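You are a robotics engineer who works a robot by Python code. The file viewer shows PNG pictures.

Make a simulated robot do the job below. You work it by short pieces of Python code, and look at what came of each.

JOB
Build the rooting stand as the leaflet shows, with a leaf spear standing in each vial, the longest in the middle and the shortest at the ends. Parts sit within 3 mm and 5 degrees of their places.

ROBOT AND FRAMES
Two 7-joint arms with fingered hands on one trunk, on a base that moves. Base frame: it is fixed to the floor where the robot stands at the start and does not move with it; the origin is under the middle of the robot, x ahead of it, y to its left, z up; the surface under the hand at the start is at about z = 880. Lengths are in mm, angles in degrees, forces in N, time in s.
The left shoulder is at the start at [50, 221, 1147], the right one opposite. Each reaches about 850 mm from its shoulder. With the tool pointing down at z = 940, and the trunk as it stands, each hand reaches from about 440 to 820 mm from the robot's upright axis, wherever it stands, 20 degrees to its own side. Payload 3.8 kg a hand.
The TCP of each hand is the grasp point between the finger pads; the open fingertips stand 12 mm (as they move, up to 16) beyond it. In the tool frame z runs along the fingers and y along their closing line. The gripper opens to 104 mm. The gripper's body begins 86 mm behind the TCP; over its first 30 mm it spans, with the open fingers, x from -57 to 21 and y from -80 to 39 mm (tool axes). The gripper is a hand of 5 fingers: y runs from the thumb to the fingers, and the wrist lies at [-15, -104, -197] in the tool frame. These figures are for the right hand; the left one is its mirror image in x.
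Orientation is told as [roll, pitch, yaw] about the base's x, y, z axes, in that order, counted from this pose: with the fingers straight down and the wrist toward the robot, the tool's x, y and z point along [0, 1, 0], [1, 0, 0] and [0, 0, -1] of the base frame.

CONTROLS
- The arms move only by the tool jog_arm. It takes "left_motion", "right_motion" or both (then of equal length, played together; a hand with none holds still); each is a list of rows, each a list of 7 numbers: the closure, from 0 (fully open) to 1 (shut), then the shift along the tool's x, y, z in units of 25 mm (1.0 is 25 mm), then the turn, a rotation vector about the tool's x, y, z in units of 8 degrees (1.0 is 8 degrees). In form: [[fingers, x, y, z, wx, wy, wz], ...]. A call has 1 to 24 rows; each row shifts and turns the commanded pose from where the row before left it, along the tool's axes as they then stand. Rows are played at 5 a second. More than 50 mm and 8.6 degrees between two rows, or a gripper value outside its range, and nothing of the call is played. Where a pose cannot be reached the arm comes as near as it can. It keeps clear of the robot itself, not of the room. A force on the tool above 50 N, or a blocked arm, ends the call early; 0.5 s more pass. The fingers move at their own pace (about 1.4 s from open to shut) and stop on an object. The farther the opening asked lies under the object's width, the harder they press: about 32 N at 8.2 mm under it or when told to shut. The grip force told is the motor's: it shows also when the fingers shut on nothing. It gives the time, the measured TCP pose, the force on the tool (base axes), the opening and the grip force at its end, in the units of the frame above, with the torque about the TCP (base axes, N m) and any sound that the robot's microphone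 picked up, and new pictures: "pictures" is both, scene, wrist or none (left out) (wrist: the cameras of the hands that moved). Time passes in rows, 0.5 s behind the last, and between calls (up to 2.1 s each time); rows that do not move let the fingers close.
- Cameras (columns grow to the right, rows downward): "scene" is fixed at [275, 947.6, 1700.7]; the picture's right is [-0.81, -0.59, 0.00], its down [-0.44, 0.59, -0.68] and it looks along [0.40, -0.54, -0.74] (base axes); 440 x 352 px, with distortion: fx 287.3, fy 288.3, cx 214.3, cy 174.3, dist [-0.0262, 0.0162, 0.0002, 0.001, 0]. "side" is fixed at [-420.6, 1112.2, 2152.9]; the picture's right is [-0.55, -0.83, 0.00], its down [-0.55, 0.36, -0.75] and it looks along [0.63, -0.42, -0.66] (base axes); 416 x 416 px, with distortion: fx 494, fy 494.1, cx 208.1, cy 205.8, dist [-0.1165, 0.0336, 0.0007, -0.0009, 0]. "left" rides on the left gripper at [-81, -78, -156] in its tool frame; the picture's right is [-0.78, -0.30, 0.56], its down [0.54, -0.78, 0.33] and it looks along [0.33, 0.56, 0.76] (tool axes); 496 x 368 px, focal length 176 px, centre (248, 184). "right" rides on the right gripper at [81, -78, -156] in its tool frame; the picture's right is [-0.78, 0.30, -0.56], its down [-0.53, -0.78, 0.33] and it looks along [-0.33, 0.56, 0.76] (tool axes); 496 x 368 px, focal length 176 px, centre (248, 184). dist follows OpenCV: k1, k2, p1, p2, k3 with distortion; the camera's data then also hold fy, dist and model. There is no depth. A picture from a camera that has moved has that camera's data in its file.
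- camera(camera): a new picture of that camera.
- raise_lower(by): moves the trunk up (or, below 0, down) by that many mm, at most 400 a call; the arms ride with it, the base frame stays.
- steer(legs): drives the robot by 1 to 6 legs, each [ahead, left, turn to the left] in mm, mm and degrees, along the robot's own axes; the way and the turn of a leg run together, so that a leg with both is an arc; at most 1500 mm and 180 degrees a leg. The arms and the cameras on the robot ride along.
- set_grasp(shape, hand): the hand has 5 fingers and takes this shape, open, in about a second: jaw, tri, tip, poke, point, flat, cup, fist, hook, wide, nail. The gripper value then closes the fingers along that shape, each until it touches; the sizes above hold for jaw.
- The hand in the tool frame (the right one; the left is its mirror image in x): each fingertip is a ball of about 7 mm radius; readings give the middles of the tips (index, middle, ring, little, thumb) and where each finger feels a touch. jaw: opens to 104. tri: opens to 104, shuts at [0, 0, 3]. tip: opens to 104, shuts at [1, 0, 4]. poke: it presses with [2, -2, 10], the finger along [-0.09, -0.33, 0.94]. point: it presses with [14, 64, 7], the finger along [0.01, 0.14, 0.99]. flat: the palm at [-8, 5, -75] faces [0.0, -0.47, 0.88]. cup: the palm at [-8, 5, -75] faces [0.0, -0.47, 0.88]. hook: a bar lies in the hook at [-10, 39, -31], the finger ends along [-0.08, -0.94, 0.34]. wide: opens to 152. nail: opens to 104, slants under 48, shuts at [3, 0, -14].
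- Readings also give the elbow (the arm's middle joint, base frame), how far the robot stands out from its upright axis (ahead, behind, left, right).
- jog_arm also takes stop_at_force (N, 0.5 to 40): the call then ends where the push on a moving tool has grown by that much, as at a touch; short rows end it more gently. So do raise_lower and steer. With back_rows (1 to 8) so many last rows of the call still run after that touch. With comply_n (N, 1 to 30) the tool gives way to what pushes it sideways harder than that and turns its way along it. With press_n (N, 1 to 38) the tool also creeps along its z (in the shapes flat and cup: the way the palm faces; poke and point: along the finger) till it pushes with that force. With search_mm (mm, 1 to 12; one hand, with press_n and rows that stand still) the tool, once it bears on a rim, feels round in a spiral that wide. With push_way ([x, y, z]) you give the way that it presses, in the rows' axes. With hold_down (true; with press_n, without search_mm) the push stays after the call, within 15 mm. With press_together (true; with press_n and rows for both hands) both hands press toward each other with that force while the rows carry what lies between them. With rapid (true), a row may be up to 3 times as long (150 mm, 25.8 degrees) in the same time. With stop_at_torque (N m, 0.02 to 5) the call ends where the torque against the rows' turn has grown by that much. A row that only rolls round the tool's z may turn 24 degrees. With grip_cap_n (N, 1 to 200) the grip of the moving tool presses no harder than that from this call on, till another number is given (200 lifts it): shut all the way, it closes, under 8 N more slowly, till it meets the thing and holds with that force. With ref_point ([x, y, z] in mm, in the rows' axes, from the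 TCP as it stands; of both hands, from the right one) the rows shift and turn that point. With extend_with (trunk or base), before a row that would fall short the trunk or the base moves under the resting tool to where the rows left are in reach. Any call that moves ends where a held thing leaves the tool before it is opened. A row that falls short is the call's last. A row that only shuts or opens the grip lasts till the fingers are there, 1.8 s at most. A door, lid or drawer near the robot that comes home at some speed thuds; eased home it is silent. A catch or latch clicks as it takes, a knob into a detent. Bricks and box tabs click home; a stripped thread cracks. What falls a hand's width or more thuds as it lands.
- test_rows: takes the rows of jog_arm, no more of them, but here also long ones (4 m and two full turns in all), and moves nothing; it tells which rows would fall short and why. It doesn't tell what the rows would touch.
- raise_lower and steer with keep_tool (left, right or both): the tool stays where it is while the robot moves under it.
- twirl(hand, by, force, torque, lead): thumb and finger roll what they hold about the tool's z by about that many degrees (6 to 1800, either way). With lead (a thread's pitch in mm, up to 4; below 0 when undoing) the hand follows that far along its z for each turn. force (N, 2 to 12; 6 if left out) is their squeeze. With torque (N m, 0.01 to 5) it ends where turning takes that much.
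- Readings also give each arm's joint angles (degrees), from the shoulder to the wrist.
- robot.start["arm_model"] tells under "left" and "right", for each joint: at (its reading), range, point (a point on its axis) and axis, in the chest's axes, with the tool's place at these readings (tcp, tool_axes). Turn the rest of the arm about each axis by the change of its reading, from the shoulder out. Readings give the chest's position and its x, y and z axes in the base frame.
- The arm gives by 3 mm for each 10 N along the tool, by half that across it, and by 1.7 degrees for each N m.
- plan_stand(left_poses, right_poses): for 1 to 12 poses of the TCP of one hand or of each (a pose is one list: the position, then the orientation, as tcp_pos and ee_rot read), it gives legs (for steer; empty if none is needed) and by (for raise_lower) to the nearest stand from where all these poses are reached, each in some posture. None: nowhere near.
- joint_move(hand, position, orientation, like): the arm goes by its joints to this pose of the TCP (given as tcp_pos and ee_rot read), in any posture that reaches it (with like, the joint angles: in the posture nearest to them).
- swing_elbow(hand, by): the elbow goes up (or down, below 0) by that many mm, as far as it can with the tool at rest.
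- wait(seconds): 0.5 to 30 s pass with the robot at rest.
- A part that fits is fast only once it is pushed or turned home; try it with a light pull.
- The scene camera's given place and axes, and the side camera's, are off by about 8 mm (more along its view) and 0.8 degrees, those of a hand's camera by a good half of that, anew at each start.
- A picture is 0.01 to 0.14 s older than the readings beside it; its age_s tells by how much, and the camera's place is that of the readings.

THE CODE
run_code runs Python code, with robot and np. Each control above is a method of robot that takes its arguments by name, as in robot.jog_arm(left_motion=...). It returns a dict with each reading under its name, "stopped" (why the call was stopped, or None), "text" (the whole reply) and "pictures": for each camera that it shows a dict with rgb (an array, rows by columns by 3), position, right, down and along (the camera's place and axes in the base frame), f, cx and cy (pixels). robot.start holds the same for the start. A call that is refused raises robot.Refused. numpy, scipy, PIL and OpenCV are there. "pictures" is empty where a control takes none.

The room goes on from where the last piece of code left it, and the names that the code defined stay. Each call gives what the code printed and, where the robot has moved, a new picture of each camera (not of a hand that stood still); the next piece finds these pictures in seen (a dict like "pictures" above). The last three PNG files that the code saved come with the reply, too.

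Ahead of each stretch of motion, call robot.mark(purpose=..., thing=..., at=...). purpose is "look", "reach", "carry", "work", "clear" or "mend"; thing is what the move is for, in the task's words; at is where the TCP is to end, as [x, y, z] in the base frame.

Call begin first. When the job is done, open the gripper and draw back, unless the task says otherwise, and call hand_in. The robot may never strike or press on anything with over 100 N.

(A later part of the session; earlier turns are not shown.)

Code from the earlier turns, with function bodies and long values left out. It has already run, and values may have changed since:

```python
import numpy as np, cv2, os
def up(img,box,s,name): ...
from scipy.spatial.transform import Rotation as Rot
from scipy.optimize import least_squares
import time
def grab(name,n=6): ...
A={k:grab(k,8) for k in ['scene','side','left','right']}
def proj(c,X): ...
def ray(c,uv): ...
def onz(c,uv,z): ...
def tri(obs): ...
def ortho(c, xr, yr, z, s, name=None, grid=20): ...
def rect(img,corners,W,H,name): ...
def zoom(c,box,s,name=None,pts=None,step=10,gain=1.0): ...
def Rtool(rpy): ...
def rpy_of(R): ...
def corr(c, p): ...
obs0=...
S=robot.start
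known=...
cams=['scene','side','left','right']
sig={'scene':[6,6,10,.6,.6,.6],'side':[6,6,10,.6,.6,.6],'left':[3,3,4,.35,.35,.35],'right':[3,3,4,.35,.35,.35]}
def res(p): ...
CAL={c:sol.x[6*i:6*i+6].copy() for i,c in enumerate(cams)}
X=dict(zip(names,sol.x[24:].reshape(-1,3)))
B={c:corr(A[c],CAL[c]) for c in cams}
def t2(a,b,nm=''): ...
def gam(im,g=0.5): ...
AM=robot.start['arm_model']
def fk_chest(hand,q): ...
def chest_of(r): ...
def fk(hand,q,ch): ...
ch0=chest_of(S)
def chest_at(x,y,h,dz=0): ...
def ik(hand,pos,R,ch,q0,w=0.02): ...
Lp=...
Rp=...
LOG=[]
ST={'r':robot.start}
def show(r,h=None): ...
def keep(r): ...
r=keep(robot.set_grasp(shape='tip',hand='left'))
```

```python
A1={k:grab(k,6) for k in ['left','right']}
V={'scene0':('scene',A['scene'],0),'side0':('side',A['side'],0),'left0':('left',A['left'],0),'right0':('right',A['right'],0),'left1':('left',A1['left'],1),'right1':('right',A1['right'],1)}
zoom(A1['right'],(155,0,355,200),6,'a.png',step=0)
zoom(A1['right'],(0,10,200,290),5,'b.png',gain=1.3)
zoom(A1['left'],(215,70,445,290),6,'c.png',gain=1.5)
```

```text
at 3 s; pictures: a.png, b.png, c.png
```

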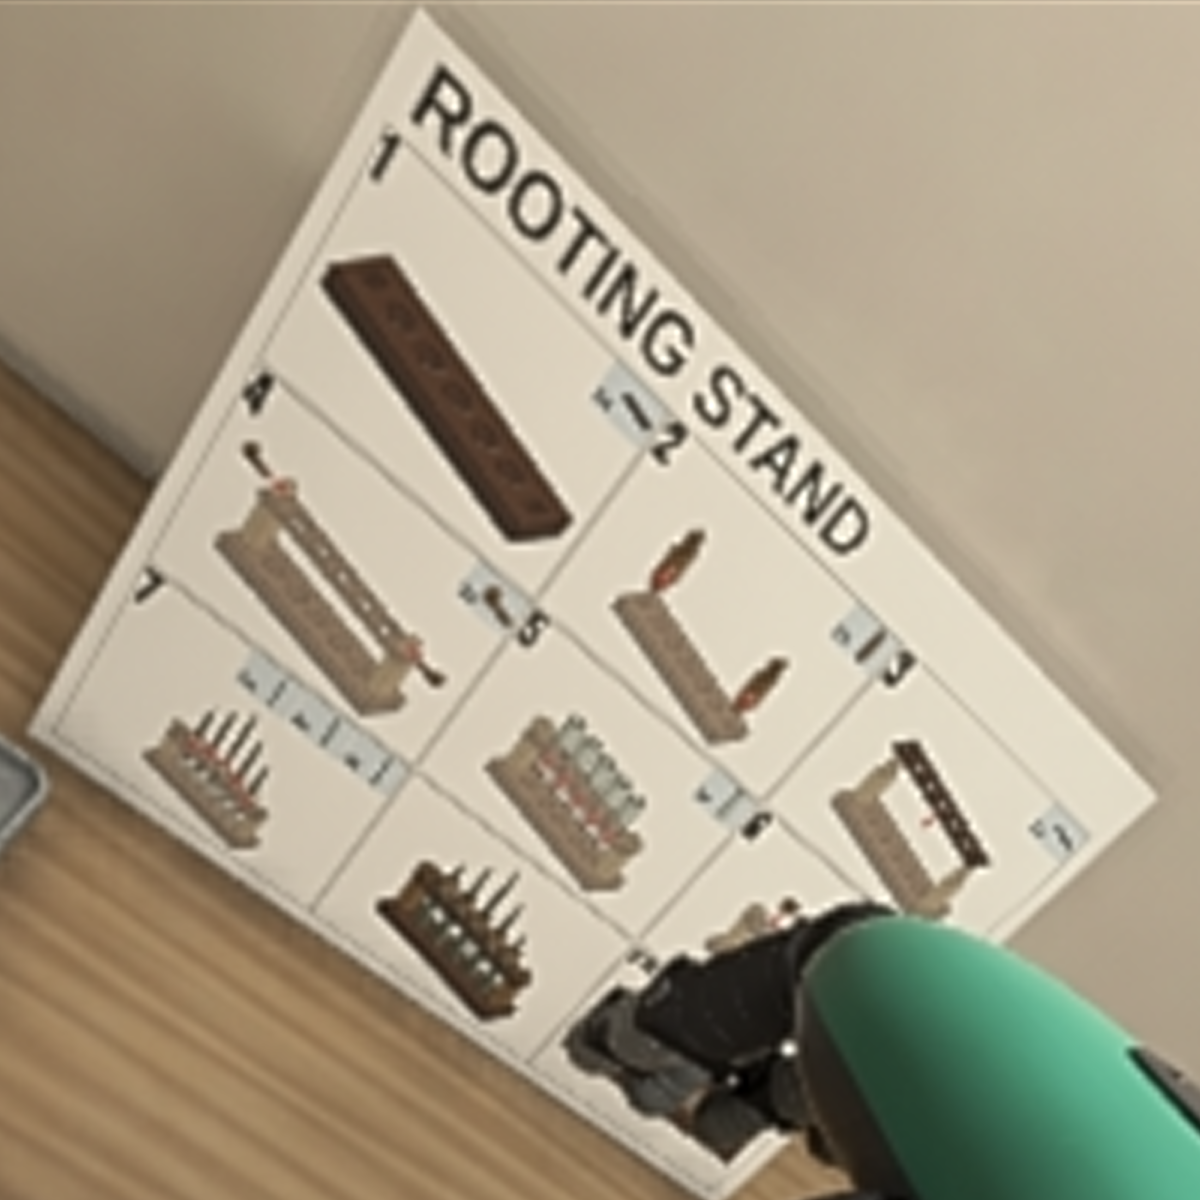

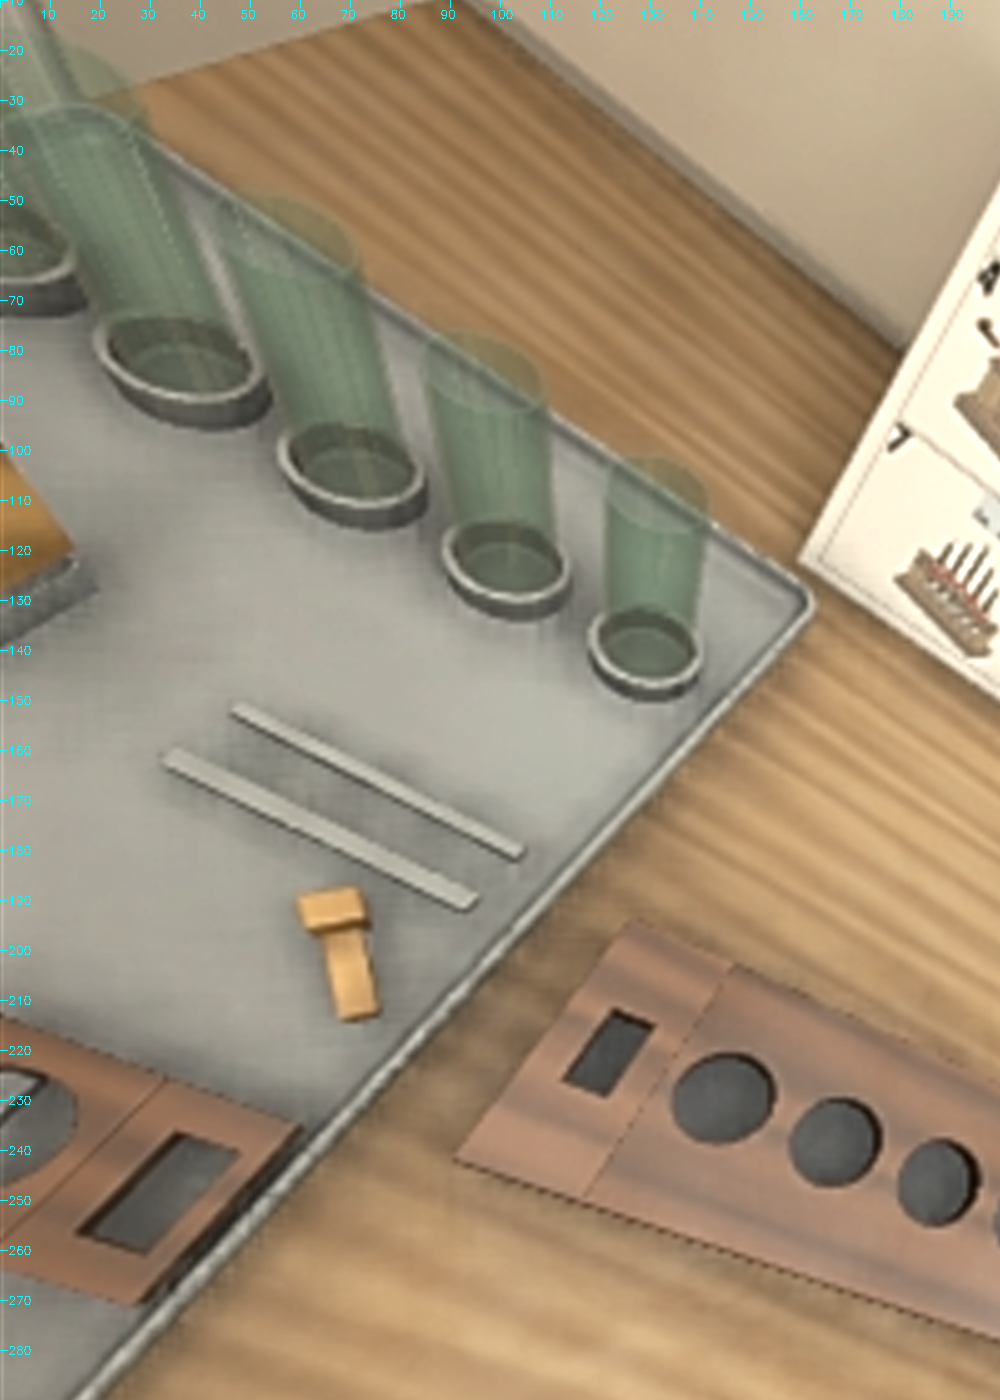

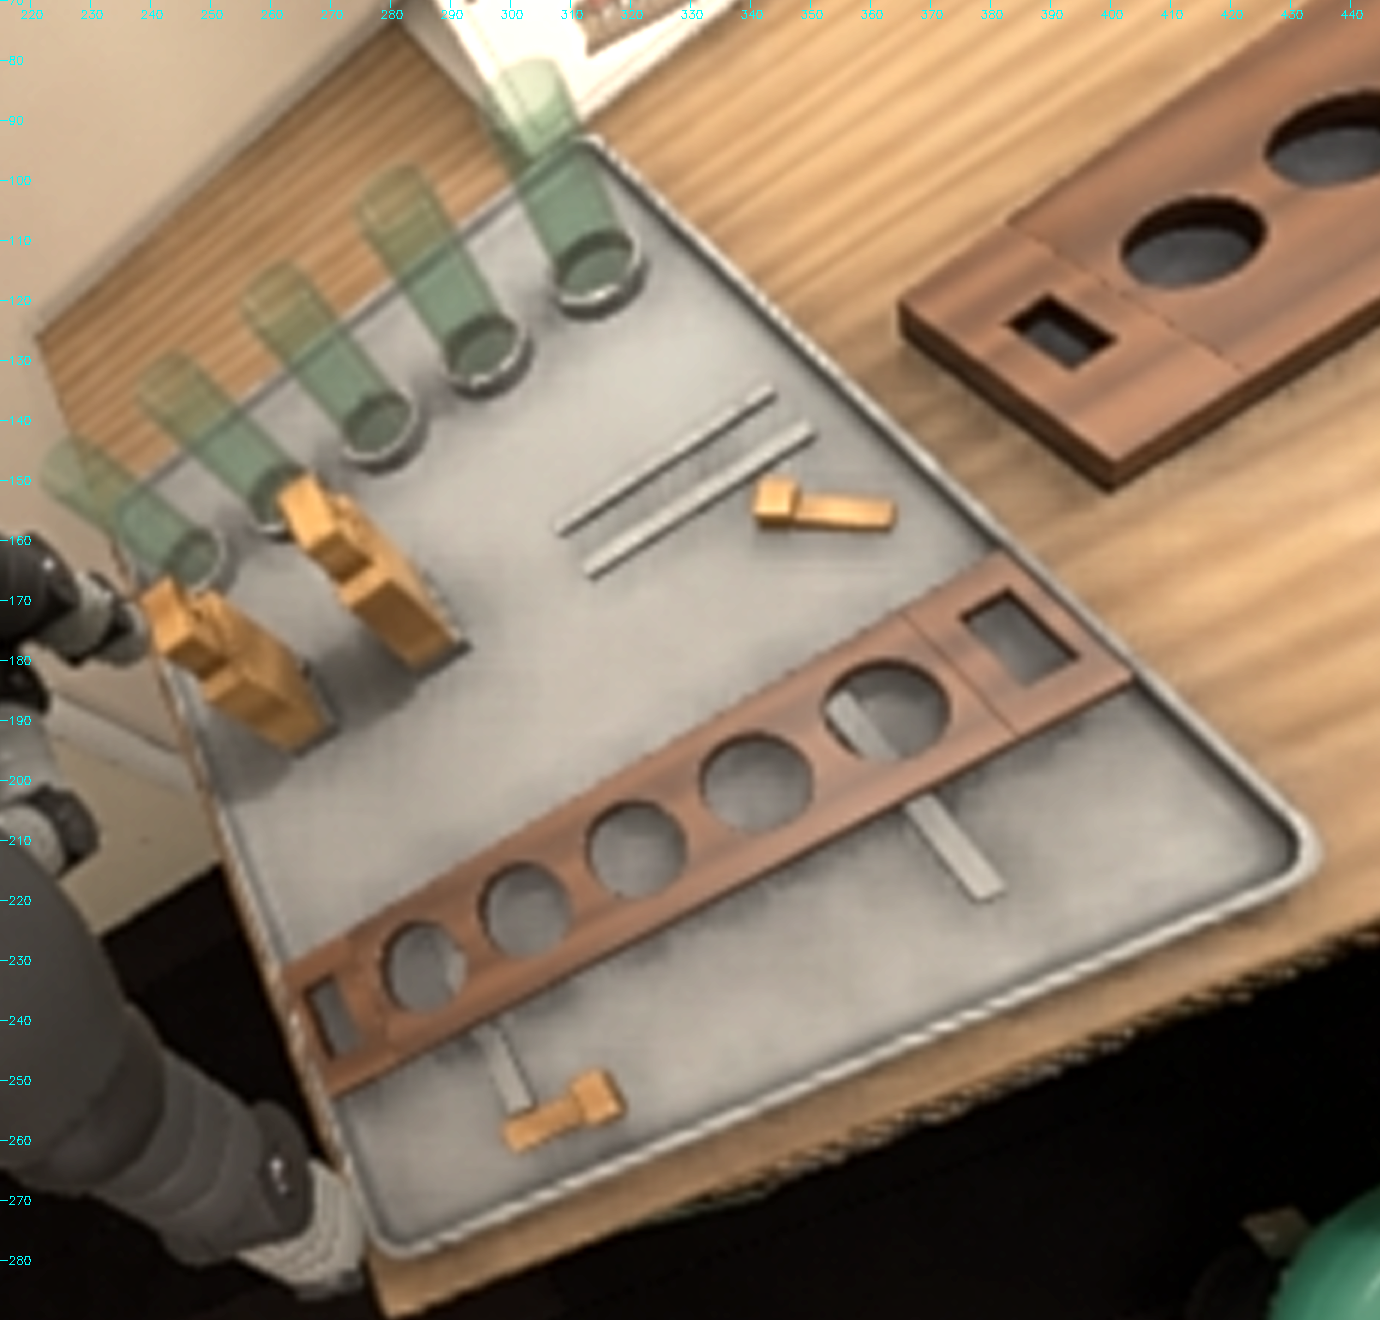

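```python
from scipy.ndimage import map_coordinates
def Rz(a): a=np.radians(a); return np.array([[np.cos(a),-np.sin(a),0],[np.sin(a),np.cos(a),0],[0,0,1]])
def seg(a,b,n,m=0.15):
    a=np.array(a,float);b=np.array(b,float); t=np.linspace(m,1-m,n)[:,None]
    return a+(b-a)*t, np.tile((b-a)/np.linalg.norm(b-a),(n,1))
def circ(c,r,n,a0=0,a1=360):
    a=np.radians(np.linspace(a0,a1,n,endpoint=False)); 
    return np.array(c,float)+r*np.stack([np.cos(a),np.sin(a),0*a],1), np.stack([-np.sin(a),np.cos(a),0*a],1)
def rectE(c,hx,hy,nx=5,ny=3):
    c=np.array(c,float); P=[c+[hx,hy,0],c+[-hx,hy,0],c+[-hx,-hy,0],c+[hx,-hy,0]]
    return [seg(P[i],P[(i+1)%4],[nx,ny][i%2],0.2) for i in range(4)]
def cat(L): return np.vstack([a for a,b in L]),np.vstack([b for a,b in L])
def place(E,R,t): return E[0]@R.T+t, E[1]@R.T
def edge_meas(cam,P,T,rng=2.0,minc=10,avg=0.7):
    img=cam.get('rgbf',cam['rgb']).astype(float)
    uv=proj(cam,P); tv=proj(cam,P+T*0.5)-uv; tv/=np.linalg.norm(tv,axis=1)[:,None]+1e-9; nv=np.stack([-tv[:,1],tv[:,0]],1)
    s=np.arange(-rng-1,rng+1.01,0.125)
    prof=0
    for o in (-avg,0,avg):
        q=uv[:,None,:]+nv[:,None,:]*s[None,:,None]+tv[:,None,:]*o
        prof=prof+np.stack([map_coordinates(img[...,k],[q[...,1],q[...,0]],order=3,mode='nearest') for k in range(3)],-1)/3
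    g=prof[:,8:]-prof[:,:-8]; sg=s[4:-4]
    gm=np.linalg.norm(g,axis=2)
    wt=np.exp(-0.5*(sg/(rng*0.8))**2)
    ism=np.zeros_like(gm,bool); ism[:,1:-1]=(gm[:,1:-1]>=gm[:,2:])&(gm[:,1:-1]>=gm[:,:-2])
    sc=np.where(ism,np.sqrt(gm)*wt,0); i=np.argmax(sc,1); k=np.arange(len(P))
    i=np.clip(i,1,len(sg)-2); a,b,c=gm[k,i-1],gm[k,i],gm[k,i+1]
    d=sg[i]+0.125*np.clip(0.5*(a-c)/(a-2*b+c-1e-9),-1,1)
    H,W=img.shape[:2]
    ok=(sc[k,i]>0)&(b>minc)&(np.abs(d)<=rng)&(uv[:,0]>2)&(uv[:,0]<W-3)&(uv[:,1]>2)&(uv[:,1]<H-3)&((P-cam['position'])@cam['along']>20)
    return uv+nv*d[:,None],nv,ok
def m_base(p,cam=None):
    L=[circ([0,47*i*p['sc'],0],p['rH'],20) for i in range(-2,3)]
    for s in (-1,1): L+=rectE([0,s*p['md'],0],p['bma'],p['bmb'])
    return place(cat(L),Rz(p['byaw']),np.array([p['bx'],p['by'],p['bz']]))
def m_rail(p,cam=None):
    L=[circ([0,47*i*p['sc'],0],p['rR'],20) for i in range(-2,3)]
    for s in (-1,1): L+=rectE([0,s*p['md'],0],p['rma'],p['rmb'])
    L+=[seg([s*p['rw'],-150,0],[s*p['rw'],150,0],20,0.03) for s in (-1,1)]
    return place(cat(L),Rz(p['ryaw']),np.array([p['rx'],p['ry'],p['rz']]))
def box_edges(lo,hi,n=5):
    L=[]
    for ax in range(3):
        o=[a for a in range(3) if a!=ax]
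        for i in (0,1):
            for j in (0,1):
                a=np.zeros(3);b=np.zeros(3); a[ax]=lo[ax]; b[ax]=hi[ax]
                a[o[0]]=b[o[0]]=(lo,hi)[i][o[0]]; a[o[1]]=b[o[1]]=(lo,hi)[j][o[1]]
                L.append(seg(a,b,n,0.2))
    return L
def occluded(P,C,lo,hi,eps=0.15):
    lo=np.array(lo)+eps; hi=np.array(hi)-eps; D=C-P; D=np.where(np.abs(D)<1e-9,1e-9,D)
    t0=(lo-P)/D; t1=(hi-P)/D; tn=np.minimum(t0,t1).max(1); tf=np.maximum(t0,t1).min(1)
    return (tn<tf)&(tf>0)&(tn<1)
def post_boxes(p): # origin: centre of upper shoulder
    return [([-p['pw'],-p['pt'],-p['ph']],[p['pw'],p['pt'],0]),([-p['tw'],-p['tt'],0],[p['tw'],p['tt'],p['th']])]
def m_boxes(boxes,R,t,n=5):
    return place(cat(sum([box_edges(lo,hi,n) for lo,hi in boxes],[])),R,t)
def vis_boxes(P,C,boxes,R,t):
    Pl=(P-t)@R; Cl=(C-t)@R; v=np.ones(len(P),bool)
    for lo,hi in boxes: v&=~occluded(Pl,Cl,lo,hi)
    return v
def pose_post(p,k): return Rz(p[k+'yaw']),np.array([p[k+'x'],p[k+'y'],p['pz']])
HM={'left':np.array([(0,215),(85,220),(120,175),(170,148),(200,148),(232,160),(245,175),(238,195),(235,228),(245,245),(268,252),(280,275),(275,290),(240,283),(175,250),(125,310),(120,368),(0,368)],np.float32)}
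HM['right']=np.array([(495-x,y) for x,y in HM['left']],np.float32)
def inpoly(poly,uv): return np.array([cv2.pointPolygonTest(poly,(float(u),float(v)),False)>=0 for u,v in uv])
def camof(p,vn):
    cn,c,st=V[vn]
    c=corr(c,np.array([p[f'{cn}{i}'] for i in range(6)]))
    if st>0 and cn in('left','right'):
        R=Rz(p['oyaw']); o=np.array([121.,222,0]); c['position']=R@(c['position']-o)+o+[p['ox'],p['oy'],0]
        for a in('right','down','along'): c[a]=R@c[a]
    if f'{vn}_0' in p: c=corr(c,np.array([p[f'{vn}_{i}'] for i in range(6)]))
    return c
PAR={}; SIG={}
def addp(**k):
    for n,(v,s) in k.items(): PAR[n]=v; SIG[n]=(v,s)
for c in cams:
    for i in range(6): PAR[f'{c}{i}']=CAL[c][i]; SIG[f'{c}{i}']=(0,sig[c][i])
addp(ox=(0,3),oy=(0,3),oyaw=(0,.3),sc=(1,.02),bx=(660.1,20),by=(304.4,20),bz=(905.2,20),byaw=(11.4,3),rH=(17,3),md=(137.5,3),bma=(15,3),bmb=(7.5,3),
     rx=(514.4,20),ry=(636.7,20),rz=(905.8,20),ryaw=(9.2,3),rR=(18,3),rma=(16,3),rmb=(8.5,3),rw=(26.5,3),
     Ax=(648.3,20),Ay=(684.4,20),Ayaw=(9,3),Bx=(637.3,20),By=(753.5,20),Byaw=(9,3),pz=(970,10),pw=(23,3),pt=(10,3),ph=(65,5),tw=(14.5,3),tt=(7,3),th=(36,5))
def addview(vn):
    for i in range(6): PAR[f'{vn}_{i}']=0; SIG[f'{vn}_{i}']=(0,[.3,.3,.3,.06,.06,.06][i])
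for vn in ['left0','right0','left1','right1']: addview(vn)
MOD={'base':m_base,'rail':m_rail,'A':lambda p:m_boxes(post_boxes(p),*pose_post(p,'A')),'B':lambda p:m_boxes(post_boxes(p),*pose_post(p,'B'))}
for vn in ['left1','right1']:
    c=camof(PAR,vn); pts=np.vstack([proj(c,MOD[m](PAR)[0]) for m in MOD])
    zoom(c,(215,40,496,290) if vn=='left1' else (0,60,280,300),5,{'left1':'a.png','right1':'b.png'}[vn],pts=pts,gain=1.3)
```

```text
at 3 s; pictures: a.png, b.png
```

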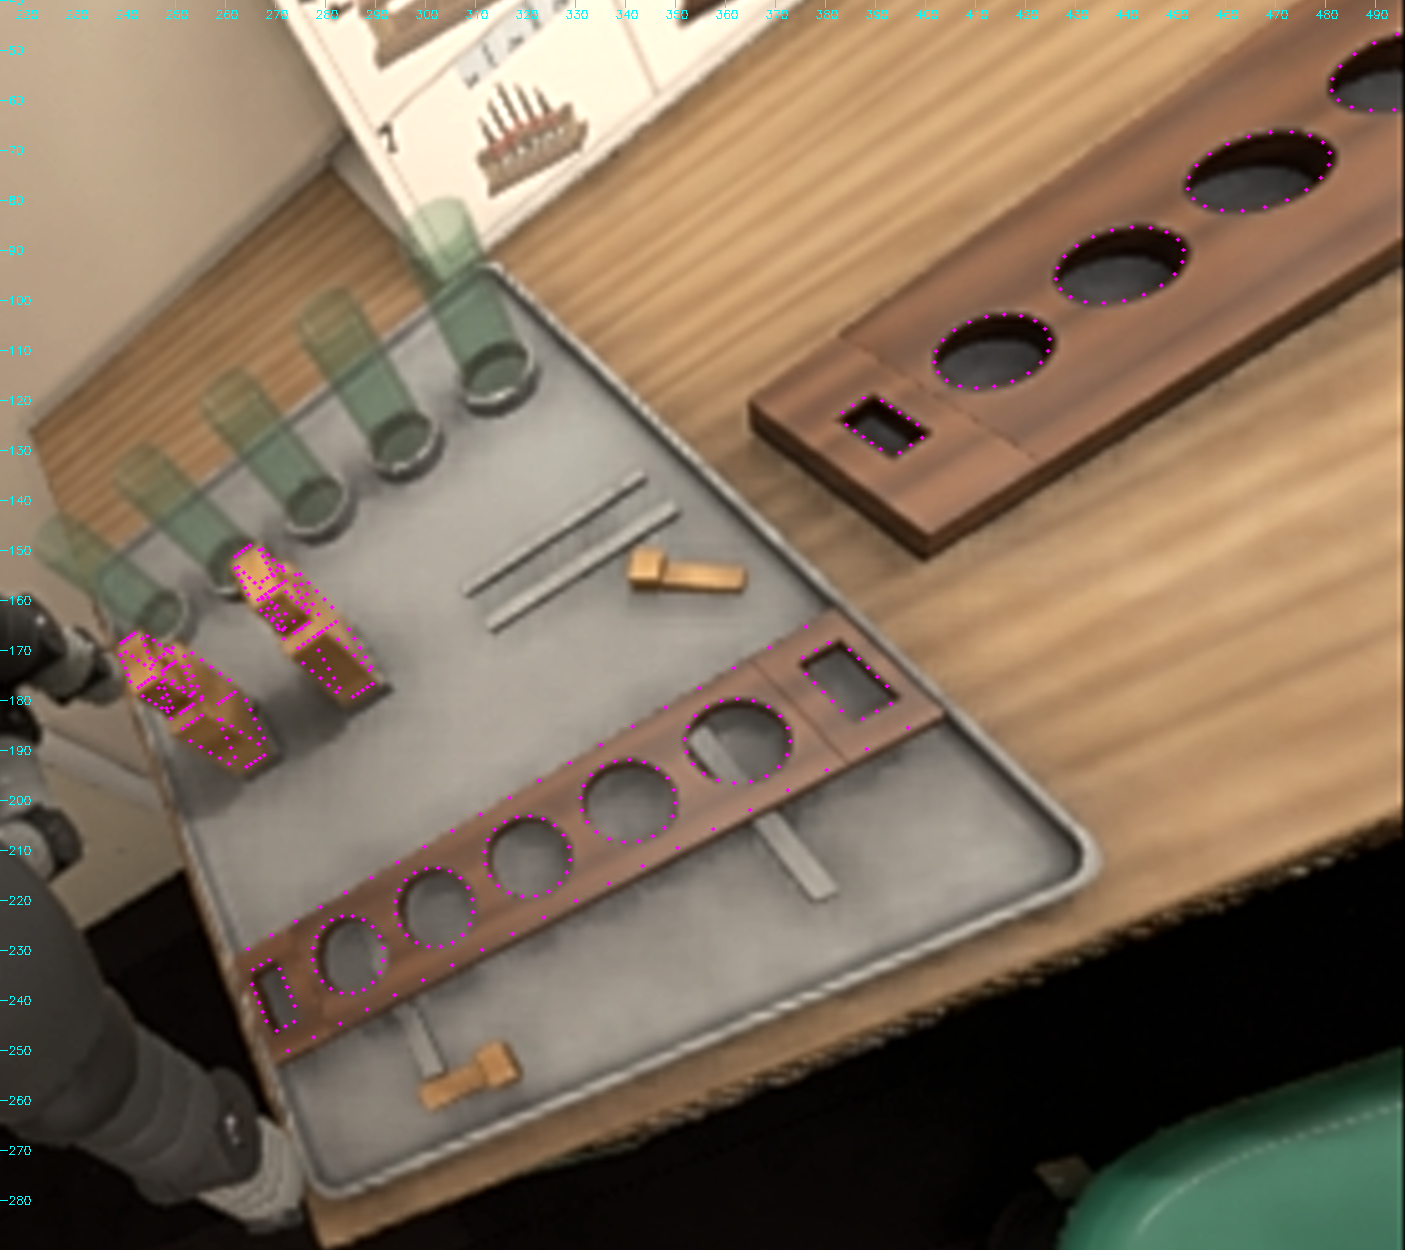

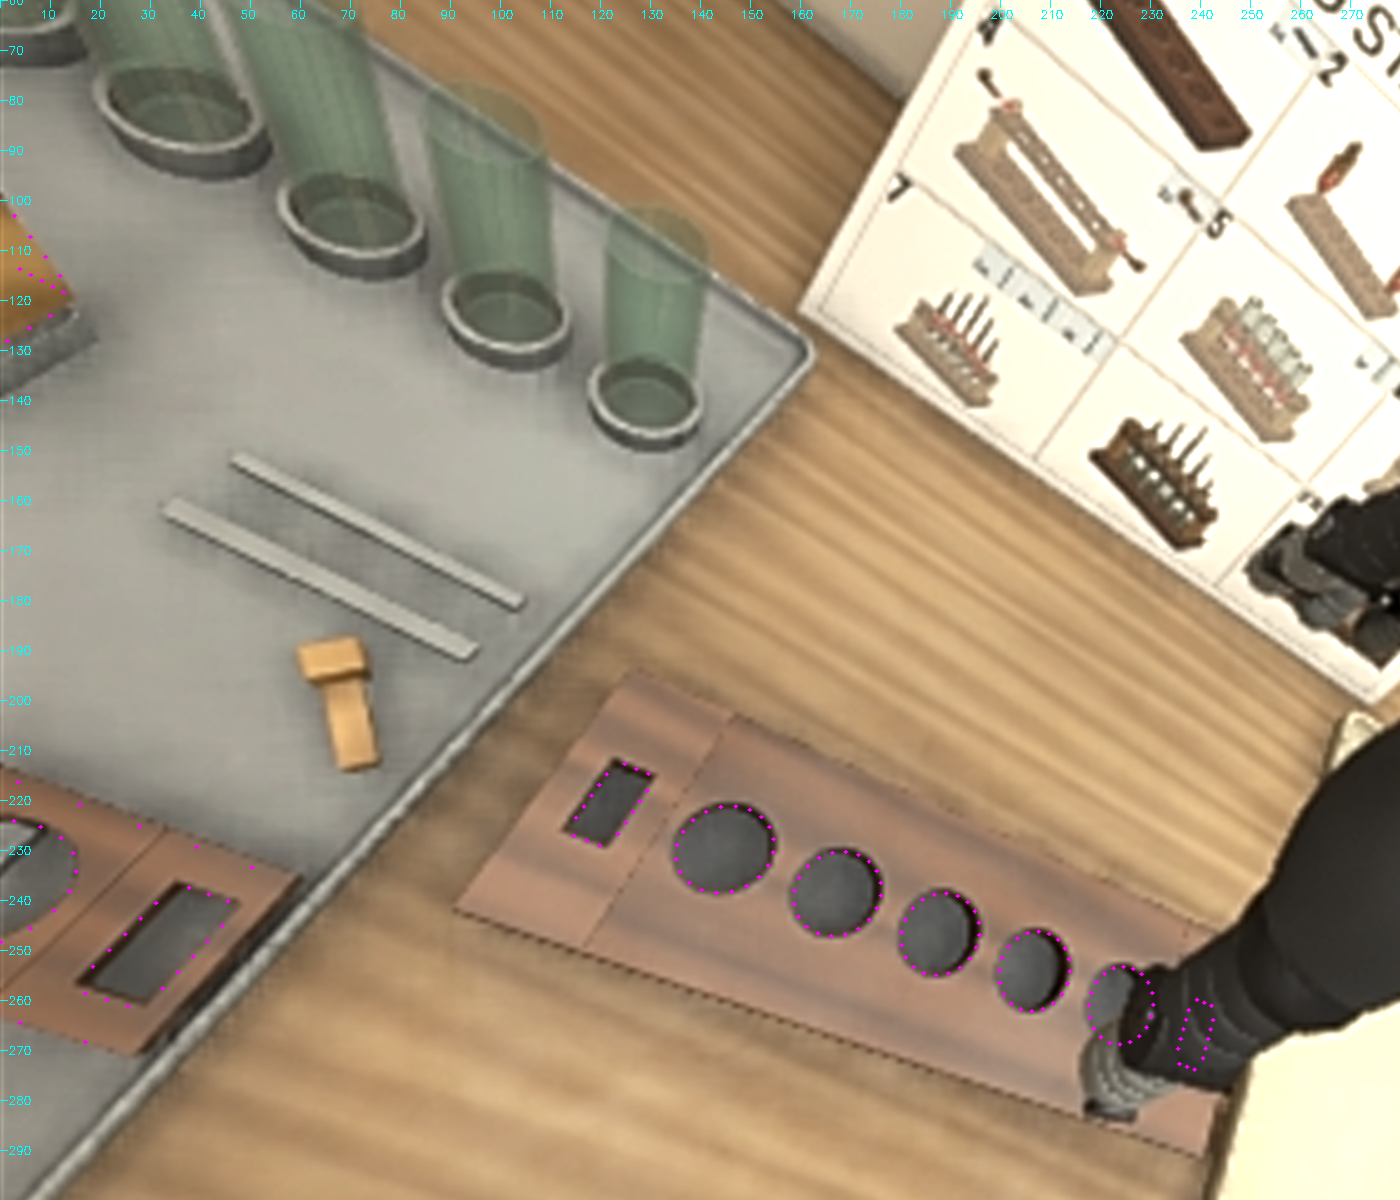

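```python
def ctr(c): return c['position']
def visfun(vn,m,p,c,P):
    v=np.ones(len(P),bool); cn=V[vn][0]; uv=proj(c,P)
    if cn in HM: v&=~inpoly(HM[cn],uv)
    if vn=='side0': v&=~inpoly(np.array([(222,190),(300,170),(300,240),(235,221),(222,216)],np.float32),uv)
    if m in('A','B'):
        for k in 'AB': v&=vis_boxes(P,ctr(c),post_boxes(p),*pose_post(p,k))
    return v
USE={vn:['base','rail','A','B'] for vn in V}
USE['left0']=['base','rail']; USE['right0']=['base']
VIS=[visfun]
PTS=[]   # (view, name, uv, sigma)
for c in cams:
    for n,uv in obs0[c].items():
        if n[0] in 'CST' or n in known: PTS.append((c+'0',n,uv,0.35 if n[0] in 'CT' else 0.8))
PTS+=[('right1','TL',(225,1.0),.35),('right1','TR',(348.2,133.0),.35)]
for n in {q[1] for q in PTS}-set(known):
    for i,a in enumerate('xyz'): PAR[n+a]=X[n][i]; SIG[n+a]=(X[n][i],50)
def run_ba(free,views,iters=3,rng=1.6,es=0.6,verbose=True,usepts=True):
    for it in range(iters):
        M=[]
        for vn in views:
            c=camof(PAR,vn)
            for m in USE[vn]:
                P,T=MOD[m](PAR); v=VIS[0](vn,m,PAR,c,P)
                if v.sum()==0: continue
                idx=np.where(v)[0]; uv,nv,ok=edge_meas(c,P[idx],T[idx],rng if it<iters-1 else min(rng,1.2))
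                if ok.sum(): M.append((vn,m,idx[ok],uv[ok],nv[ok]))
        ms=sorted({q[1] for q in M})
        def f(x,split=False):
            p=dict(PAR); p.update(zip(free,x)); C={vn:camof(p,vn) for vn in views}; E={m:MOD[m](p)[0] for m in ms}
            r=[((proj(C[vn],E[m][idx])-uv)*nv).sum(1)/es for vn,m,idx,uv,nv in M]
            if split: return r
            r=[np.sign(a)*np.sqrt(np.log1p((a/0.8)**2))*0.8 for a in r]
            if usepts:
                for vn,n,uv,s in PTS:
                    if vn in C: r.append((proj(C[vn],known[n] if n in known else [p[n+a] for a in 'xyz'])[0]-uv)/s)
            r.append(np.array([(p[k]-SIG[k][0])/SIG[k][1] for k in free]))
            return np.concatenate(r)
        s=least_squares(f,[PAR[k] for k in free],x_scale=[min(SIG[k][1],1) for k in free],max_nfev=12)
        PAR.update(zip(free,s.x))
    if verbose:
        for q,a in zip(M,f(s.x,True)): print(q[0],q[1],len(a),'med|r| px',round(float(np.median(np.abs(a))*es),2),end='; ')
        print()
    cov=np.linalg.inv(s.jac.T@s.jac); return dict(zip(free,np.sqrt(np.diag(cov))))
t=time.time()
sd=run_ba(list(PAR),list(V))
print(time.time()-t)
def pp(keys,sd=None): print(', '.join(f"{k}={PAR[k]:.2f}"+(f"±{sd[k]:.2f}" if sd and k in sd else '') for k in keys))
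pp([k for k in PAR if '_' not in k],sd)
```

```text
scene0 base 132 med|r| px 0.14; scene0 rail 166 med|r| px 0.1; scene0 A 73 med|r| px 0.12; scene0 B 78 med|r| px 0.1; side0 base 85 med|r| px 0.11; side0 rail 163 med|r| px 0.1; side0 A 75 med|r| px 0.15; side0 B 77 med|r| px 0.14; left0 base 132 med|r| px 0.16; left0 rail 71 med|r| px 0.1; right0 base 114 med|r| px 0.08; left1 base 84 med|r| px 0.07; left1 rail 160 med|r| px 0.1; left1 A 77 med|r| px 0.22; left1 B 69 med|r| px 0.17; right1 base 105 med|r| px 0.18; right1 rail 31 med|r| px 0.13; right1 A 5 med|r| px 0.1; 
20.546979904174805
scene0=-3.51±2.64, scene1=3.65±2.11, scene2=2.83±3.46, scene3=-0.26±0.13, scene4=0.34±0.15, scene5=-0.07±0.16, side0=2.36±3.89, side1=4.23±3.86, side2=1.67±6.03, side3=0.53±0.14, side4=0.64±0.14, side5=0.00±0.15, left0=3.25±1.81, left1=2.54±1.52, left2=0.42±1.47, left3=-0.05±0.17, left4=-0.12±0.12, left5=-0.04±0.13, right0=1.82±1.73, right1=0.29±1.49, right2=-3.91±2.05, right3=-0.07±0.16, right4=-0.34±0.15, right5=-0.10±0.14, ox=0.43±0.99, oy=-0.11±1.36, oyaw=0.00±0.08, sc=1.00±0.00, bx=660.65±1.95, by=303.84±1.76, bz=905.17±2.31, byaw=11.53±0.17, rH=17.79±0.10, md=137.56±0.57, bma=14.88±0.28, bmb=8.00±0.18, rx=515.22±1.89, ry=635.62±1.94, rz=904.87±2.28, ryaw=9.37±0.17, rR=18.16±0.13, rma=15.72±0.22, rmb=8.73±0.16, rw=27.88±0.19, Ax=647.47±2.17, Ay=684.25±2.15, Ayaw=8.28±0.66, Bx=637.09±2.25, By=753.21±2.32, Byaw=7.79±0.68, pz=972.84±2.20, pw=23.66±0.27, pt=10.74±0.20, ph=67.91±0.82, tw=14.91±0.23, tt=7.55±0.17, th=33.43±0.56, C5x=877.78±3.88, C5y=92.03±2.95, C5z=908.72±3.54, S4x=839.37±5.76, S4y=-67.88±4.76, S4z=1053.88±4.75, S5x=845.59±9.07, S5y=-119.20±11.54, S5z=1096.00±8.18, S1x=814.74±3.99, S1y=94.88±2.67, S1z=1095.32±3.18, S3x=832.37±5.11, S3y=-14.28±3.88, S3z=1053.59±4.27,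 C2x=571.41±2.15, C2y=-66.05±2.91, C2z=909.29±3.25, TRx=1084.71±3.71, TRy=158.93±2.60, TRz=1144.67±2.49, TLx=1023.56±3.35, TLy=572.29±2.52, TLz=1144.82±2.31, C3x=692.54±2.69, C3y=-54.99±3.00, C3z=908.16±3.12, C4x=737.04±3.47, C4y=-148.48±4.06, C4z=910.50±4.09, S2x=823.73±4.40, S2y=39.97±3.00, S2z=1134.99±3.12, C1x=574.45±2.02, C1y=-12.81±2.55, C1z=909.27±2.77
at 3 s; pictures: none, as the robot has not moved
```

```python
from scipy.spatial.transform import Slerp
CL={'left':0.0,'right':0.0}
def cur(h): r=ST['r']; return np.array(r[h+'_tcp_pos'],float),Rtool(r[h+'_ee_rot'])
def asR(e): e=np.array(e,float); return e if e.shape==(3,3) else Rtool(e)
def dense(h,wps,rad):
    p0,R0=cur(h); Ps=[p0];Rs=[R0];Cs=[CL[h]]
    for w in wps:
        Ps.append(np.array(w[0],float)); Rs.append(asR(w[1]) if len(w)>1 and w[1] is not None else Rs[-1]); Cs.append(w[2] if len(w)>2 and w[2] is not None else Cs[-1])
    n=len(Ps); pts=[Ps[0]]; us=[0.0]
    for i in range(1,n):
        a,b=Ps[i-1],Ps[i]; L=np.linalg.norm(b-a)+1e-9
        if i<n-1:
            c=Ps[i+1]; L2=np.linalg.norm(c-b)+1e-9; rr=rad[i-1] if hasattr(rad,'__len__') else rad
            r1=min(rr,L*(0.5 if i>1 else 0.95)); r2=min(rr,L2*(0.5 if i<n-2 else 0.95))
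            s=b+(a-b)*r1/L; e=b+(c-b)*r2/L2; u0=i-r1/L; u1=i+r2/L2
        else: s=b; u0=i
        for t in np.linspace(0,1,30)[1:]: pts.append(None); 
        pts=pts[:-29]; q=pts[-1]; uq=us[-1]
        for t in np.linspace(0,1,30)[1:]: pts.append(q+(s-q)*t); us.append(uq+(u0-uq)*t)
        if i<n-1:
            for t in np.linspace(0,1,30)[1:]: pts.append((1-t)**2*s+2*t*(1-t)*b+t*t*e); us.append((1-t)**2*u0+2*t*(1-t)*i+t*t*u1)
    pts=np.array(pts); us=np.clip(np.array(us),0,n-1); sl=Slerp(np.arange(n),Rot.from_matrix(np.array(Rs)))
    return pts,us,sl,np.array(Cs),p0,R0
def plan(h,wps,v=38,wv=6.5,n=None,rad=40,ease=2.0):
    pts,us,sl,Cs,p0,R0=dense(h,wps,rad); RR=sl(us)
    ds=np.maximum(np.linalg.norm(np.diff(pts,axis=0),axis=1)/v,np.degrees((RR[:-1].inv()*RR[1:]).magnitude())/wv)+1e-9
    s=np.r_[0,np.cumsum(ds)]; tot=s[-1]
    if n is None: n=max(1,int(np.ceil(tot+(ease if tot>0.5 else 0))))
    tt=np.linspace(0,n,400); e=max(min(ease,n/2),1e-3)
    vel=np.minimum(1,np.minimum(tt/e,(n-tt)/e)); vel=np.sin(np.clip(vel,0,1)*np.pi/2)**2+1e-6; cs=np.cumsum(vel); cs=(cs-cs[0])/(cs[-1]-cs[0])
    sk=np.interp(np.arange(1,n+1),tt,cs)*tot
    rows=[];p,R=p0,R0; poses=[]
    for x in sk:
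        q=np.array([np.interp(x,s,pts[:,k]) for k in range(3)]); u=float(np.clip(np.interp(x,s,us),0,len(Cs)-1)); Q=sl(u).as_matrix(); c=float(np.interp(u,np.arange(len(Cs)),Cs))
        rows.append([c]+list(R.T@(q-p)/25)+list(np.degrees(Rot.from_matrix(R.T@Q).as_rotvec())/8)); p,R=q,Q; poses.append((q,Q))
    plan.poses=poses
    return [[float(x) for x in r] for r in rows]
def jog(left=None,right=None,**kw):
    a={}
    if left is not None: a['left_motion']=left
    if right is not None: a['right_motion']=right
    r=keep(robot.jog_arm(**a,**kw))
    if left is not None: CL['left']=left[-1][0]
    if right is not None: CL['right']=right[-1][0]
    for h,m in (('left',left),('right',right)):
        if m is not None: show(r,h)
    return r
def go(h,wps,v=38,wv=6.5,n=None,rad=40,ease=2.0,**kw):
    rows=plan(h,wps,v,wv,n,rad,ease); print(len(rows),'rows')
    return jog(**{h:rows},**kw)
def cw(w): return float(np.clip(1-w/104,0,1))
rr=plan('right',[([555,-90,1090],[0,0,2])]); n=len(rr)
rl=plan('left',[([615,743,1075],[0,0,8.2],cw(60)),([637.1,753.2,1035],[0,0,8.2],cw(56))],n=n)
print(n,np.round(rl,2))
print(robot.test_rows(left_motion=rl,right_motion=rr)['text'])
```

```text
14 [[ 0.01  0.04  0.12  0.07 -0.   -0.    0.  ]
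 [ 0.04  0.16  0.54  0.29 -0.   -0.    0.  ]
 [ 0.09  0.2   0.65  0.35 -0.   -0.    0.  ]
 [ 0.13  0.2   0.65  0.35 -0.   -0.    0.  ]
 [ 0.18  0.2   0.65  0.35 -0.   -0.    0.  ]
 [ 0.22  0.2   0.65  0.35 -0.   -0.    0.  ]
 [ 0.26  0.2   0.65  0.35 -0.   -0.    0.  ]
 [ 0.31  0.2   0.65  0.34 -0.   -0.    0.  ]
 [ 0.36  0.2   0.65  0.35 -0.   -0.    0.  ]
 [ 0.42  0.18  0.6   0.43 -0.   -0.    0.  ]
 [ 0.43  0.16  0.54  0.51  0.    0.    0.  ]
 [ 0.45  0.14  0.47  0.58  0.    0.    0.  ]
 [ 0.46  0.1   0.32  0.52  0.    0.    0.  ]
 [ 0.46  0.02  0.07  0.11  0.    0.    0.  ]]
every row is in reach
left fingertips at the last pose, as now bent (base frame): [[695.0, 760.0, 1032.0], [632.0, 761.0, 1080.0], [626.0, 777.0, 1088.0], [624.0, 789.0, 1090.0], [579.0, 745.0, 1032.0]]
right fingertips at the last pose, as now bent (base frame): [[613.0, -82.0, 1088.0], [615.0, -99.0, 1087.0], [615.0, -116.0, 1091.0], [614.0, -131.0, 1110.0], [496.0, -92.0, 1089.0]]
at 3 s; pictures: scene, side
```

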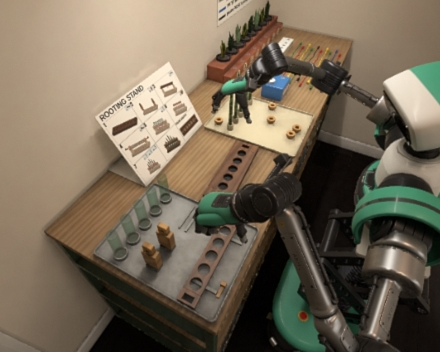

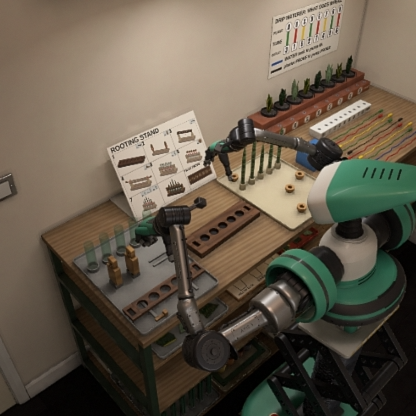

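```python
robot.mark(purpose='reach',thing='post',at=[637,753,995])
r=jog(left=rl,right=rr); print(r['chest position'],r['robot x, y, heading'])
```

```text
left pos [638.0, 751.7, 1034.2] rot [0.1, 0.1, 8.2] F [0.5, 0.1, -0.8] T [-0.01, 0.0, 0.01] w 56.2 gf 0.0
   q [-26.0, 117.7, 27.7, 82.8, 109.0, -47.3, 8.0] el [207.6, 710.8, 1256.5] tips [[0.6, 35.2, 3.7], [9.1, -4.1, -47.0], [25.3, -6.6, -55.6], [36.9, -8.0, -62.2], [0.2, -36.0, 2.7]]
{"left joints allow a turn about the tool's z of": [70.0, -120.0], "right joints allow a turn about the tool's z of": [40.0, -20.0]}
right pos [554.5, -88.4, 1088.5] rot [0.2, 0.1, 2.1] F [0.3, -0.4, 0.5] T [0.02, 0.0, 0.02] w 103.8 gf 0.0
   q [89.5, 104.7, -54.1, 131.7, -90.9, 78.5, -144.1] el [197.6, -282.6, 1171.7] tips [[6.5, 57.7, 3.1], [-11.0, 59.0, 3.7], [-27.7, 58.9, 0.2], [-43.0, 57.1, -18.5], [0.0, -59.4, 1.8]]
{"left joints allow a turn about the tool's z of": [70.0, -120.0], "right joints allow a turn about the tool's z of": [40.0, -20.0]}
[131.6, 222.8, 1152.5] [121.4, 221.8, 8.0]
at 7 s; pictures: scene, right, left, side
```

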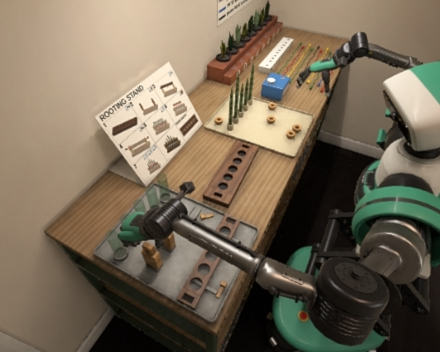

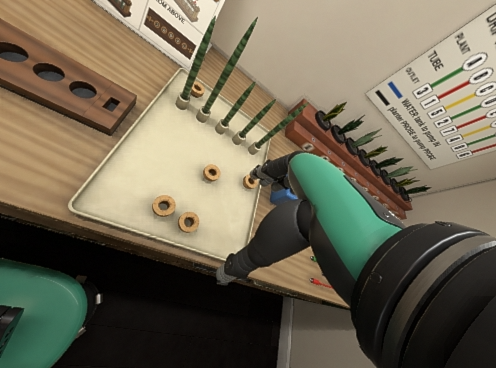

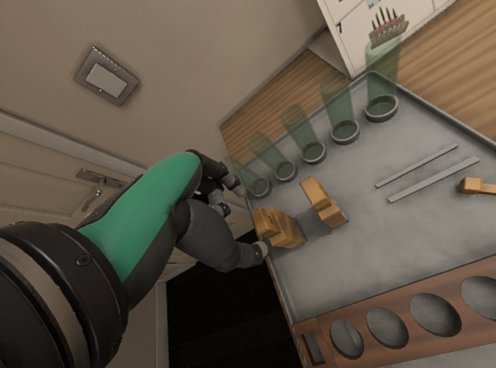

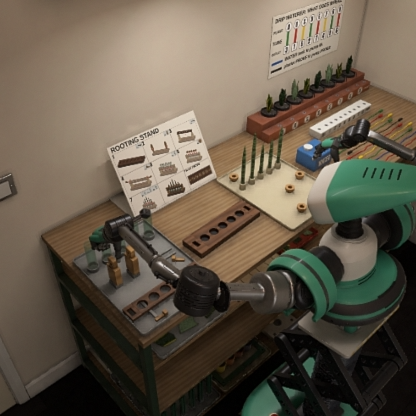

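```python
def tips_w(h,r=None):
    r=r or ST['r']; return np.array(r[h+'_tcp_pos'])+np.array(r[h+'_fingertips'])@Rtool(r[h+'_ee_rot']).T
def newview(vn,cn,use,n=4):
    c=grab(cn,n); c['r']={k:v for k,v in ST['r'].items() if k!='pictures'}; V[vn]=(cn,c,1); USE[vn]=use
    if cn in('left','right'): addview(vn)
    return c
def sphere_outline(c,X_,rad,n=24):
    d=X_-c['position']; d/=np.linalg.norm(d); a=np.cross(d,[0.3,0.2,1]); a/=np.linalg.norm(a); b=np.cross(d,a)
    t=np.linspace(0,2*np.pi,n,endpoint=False)[:,None]; return X_+rad*(a*np.cos(t)+b*np.sin(t))
HM['left']=np.array([(0,215),(85,220),(120,175),(170,148),(200,148),(232,160),(252,185),(250,200),(238,205),(240,232),(270,236),(273,258),(262,270),(235,278),(175,255),(125,310),(120,368),(0,368)],np.float32)
newview('left2','left',['rail','A','B']); newview('right2','right',['base'])
c=camof(PAR,'left2'); pts=[proj(c,MOD[m](PAR)[0][visfun('left2',m,PAR,c,MOD[m](PAR)[0])]) for m in USE['left2']]
c0=corr(V['left2'][1],np.array([PAR[f'left{i}'] for i in range(6)]))
pts+=[proj(c0,sphere_outline(c0,x,7)) for x in tips_w('left')[[0,4]]]
zoom(c,(190,140,370,290),8,'a.png',pts=np.vstack(pts),gain=1.6)
zoom(c,(190,140,370,290),8,'b.png',gain=1.6)
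zoom(c,(200,0,496,368),4,'c.png',pts=np.vstack(pts),gain=1.5)
```

```text
at 7 s; pictures: a.png, b.png, c.png
```

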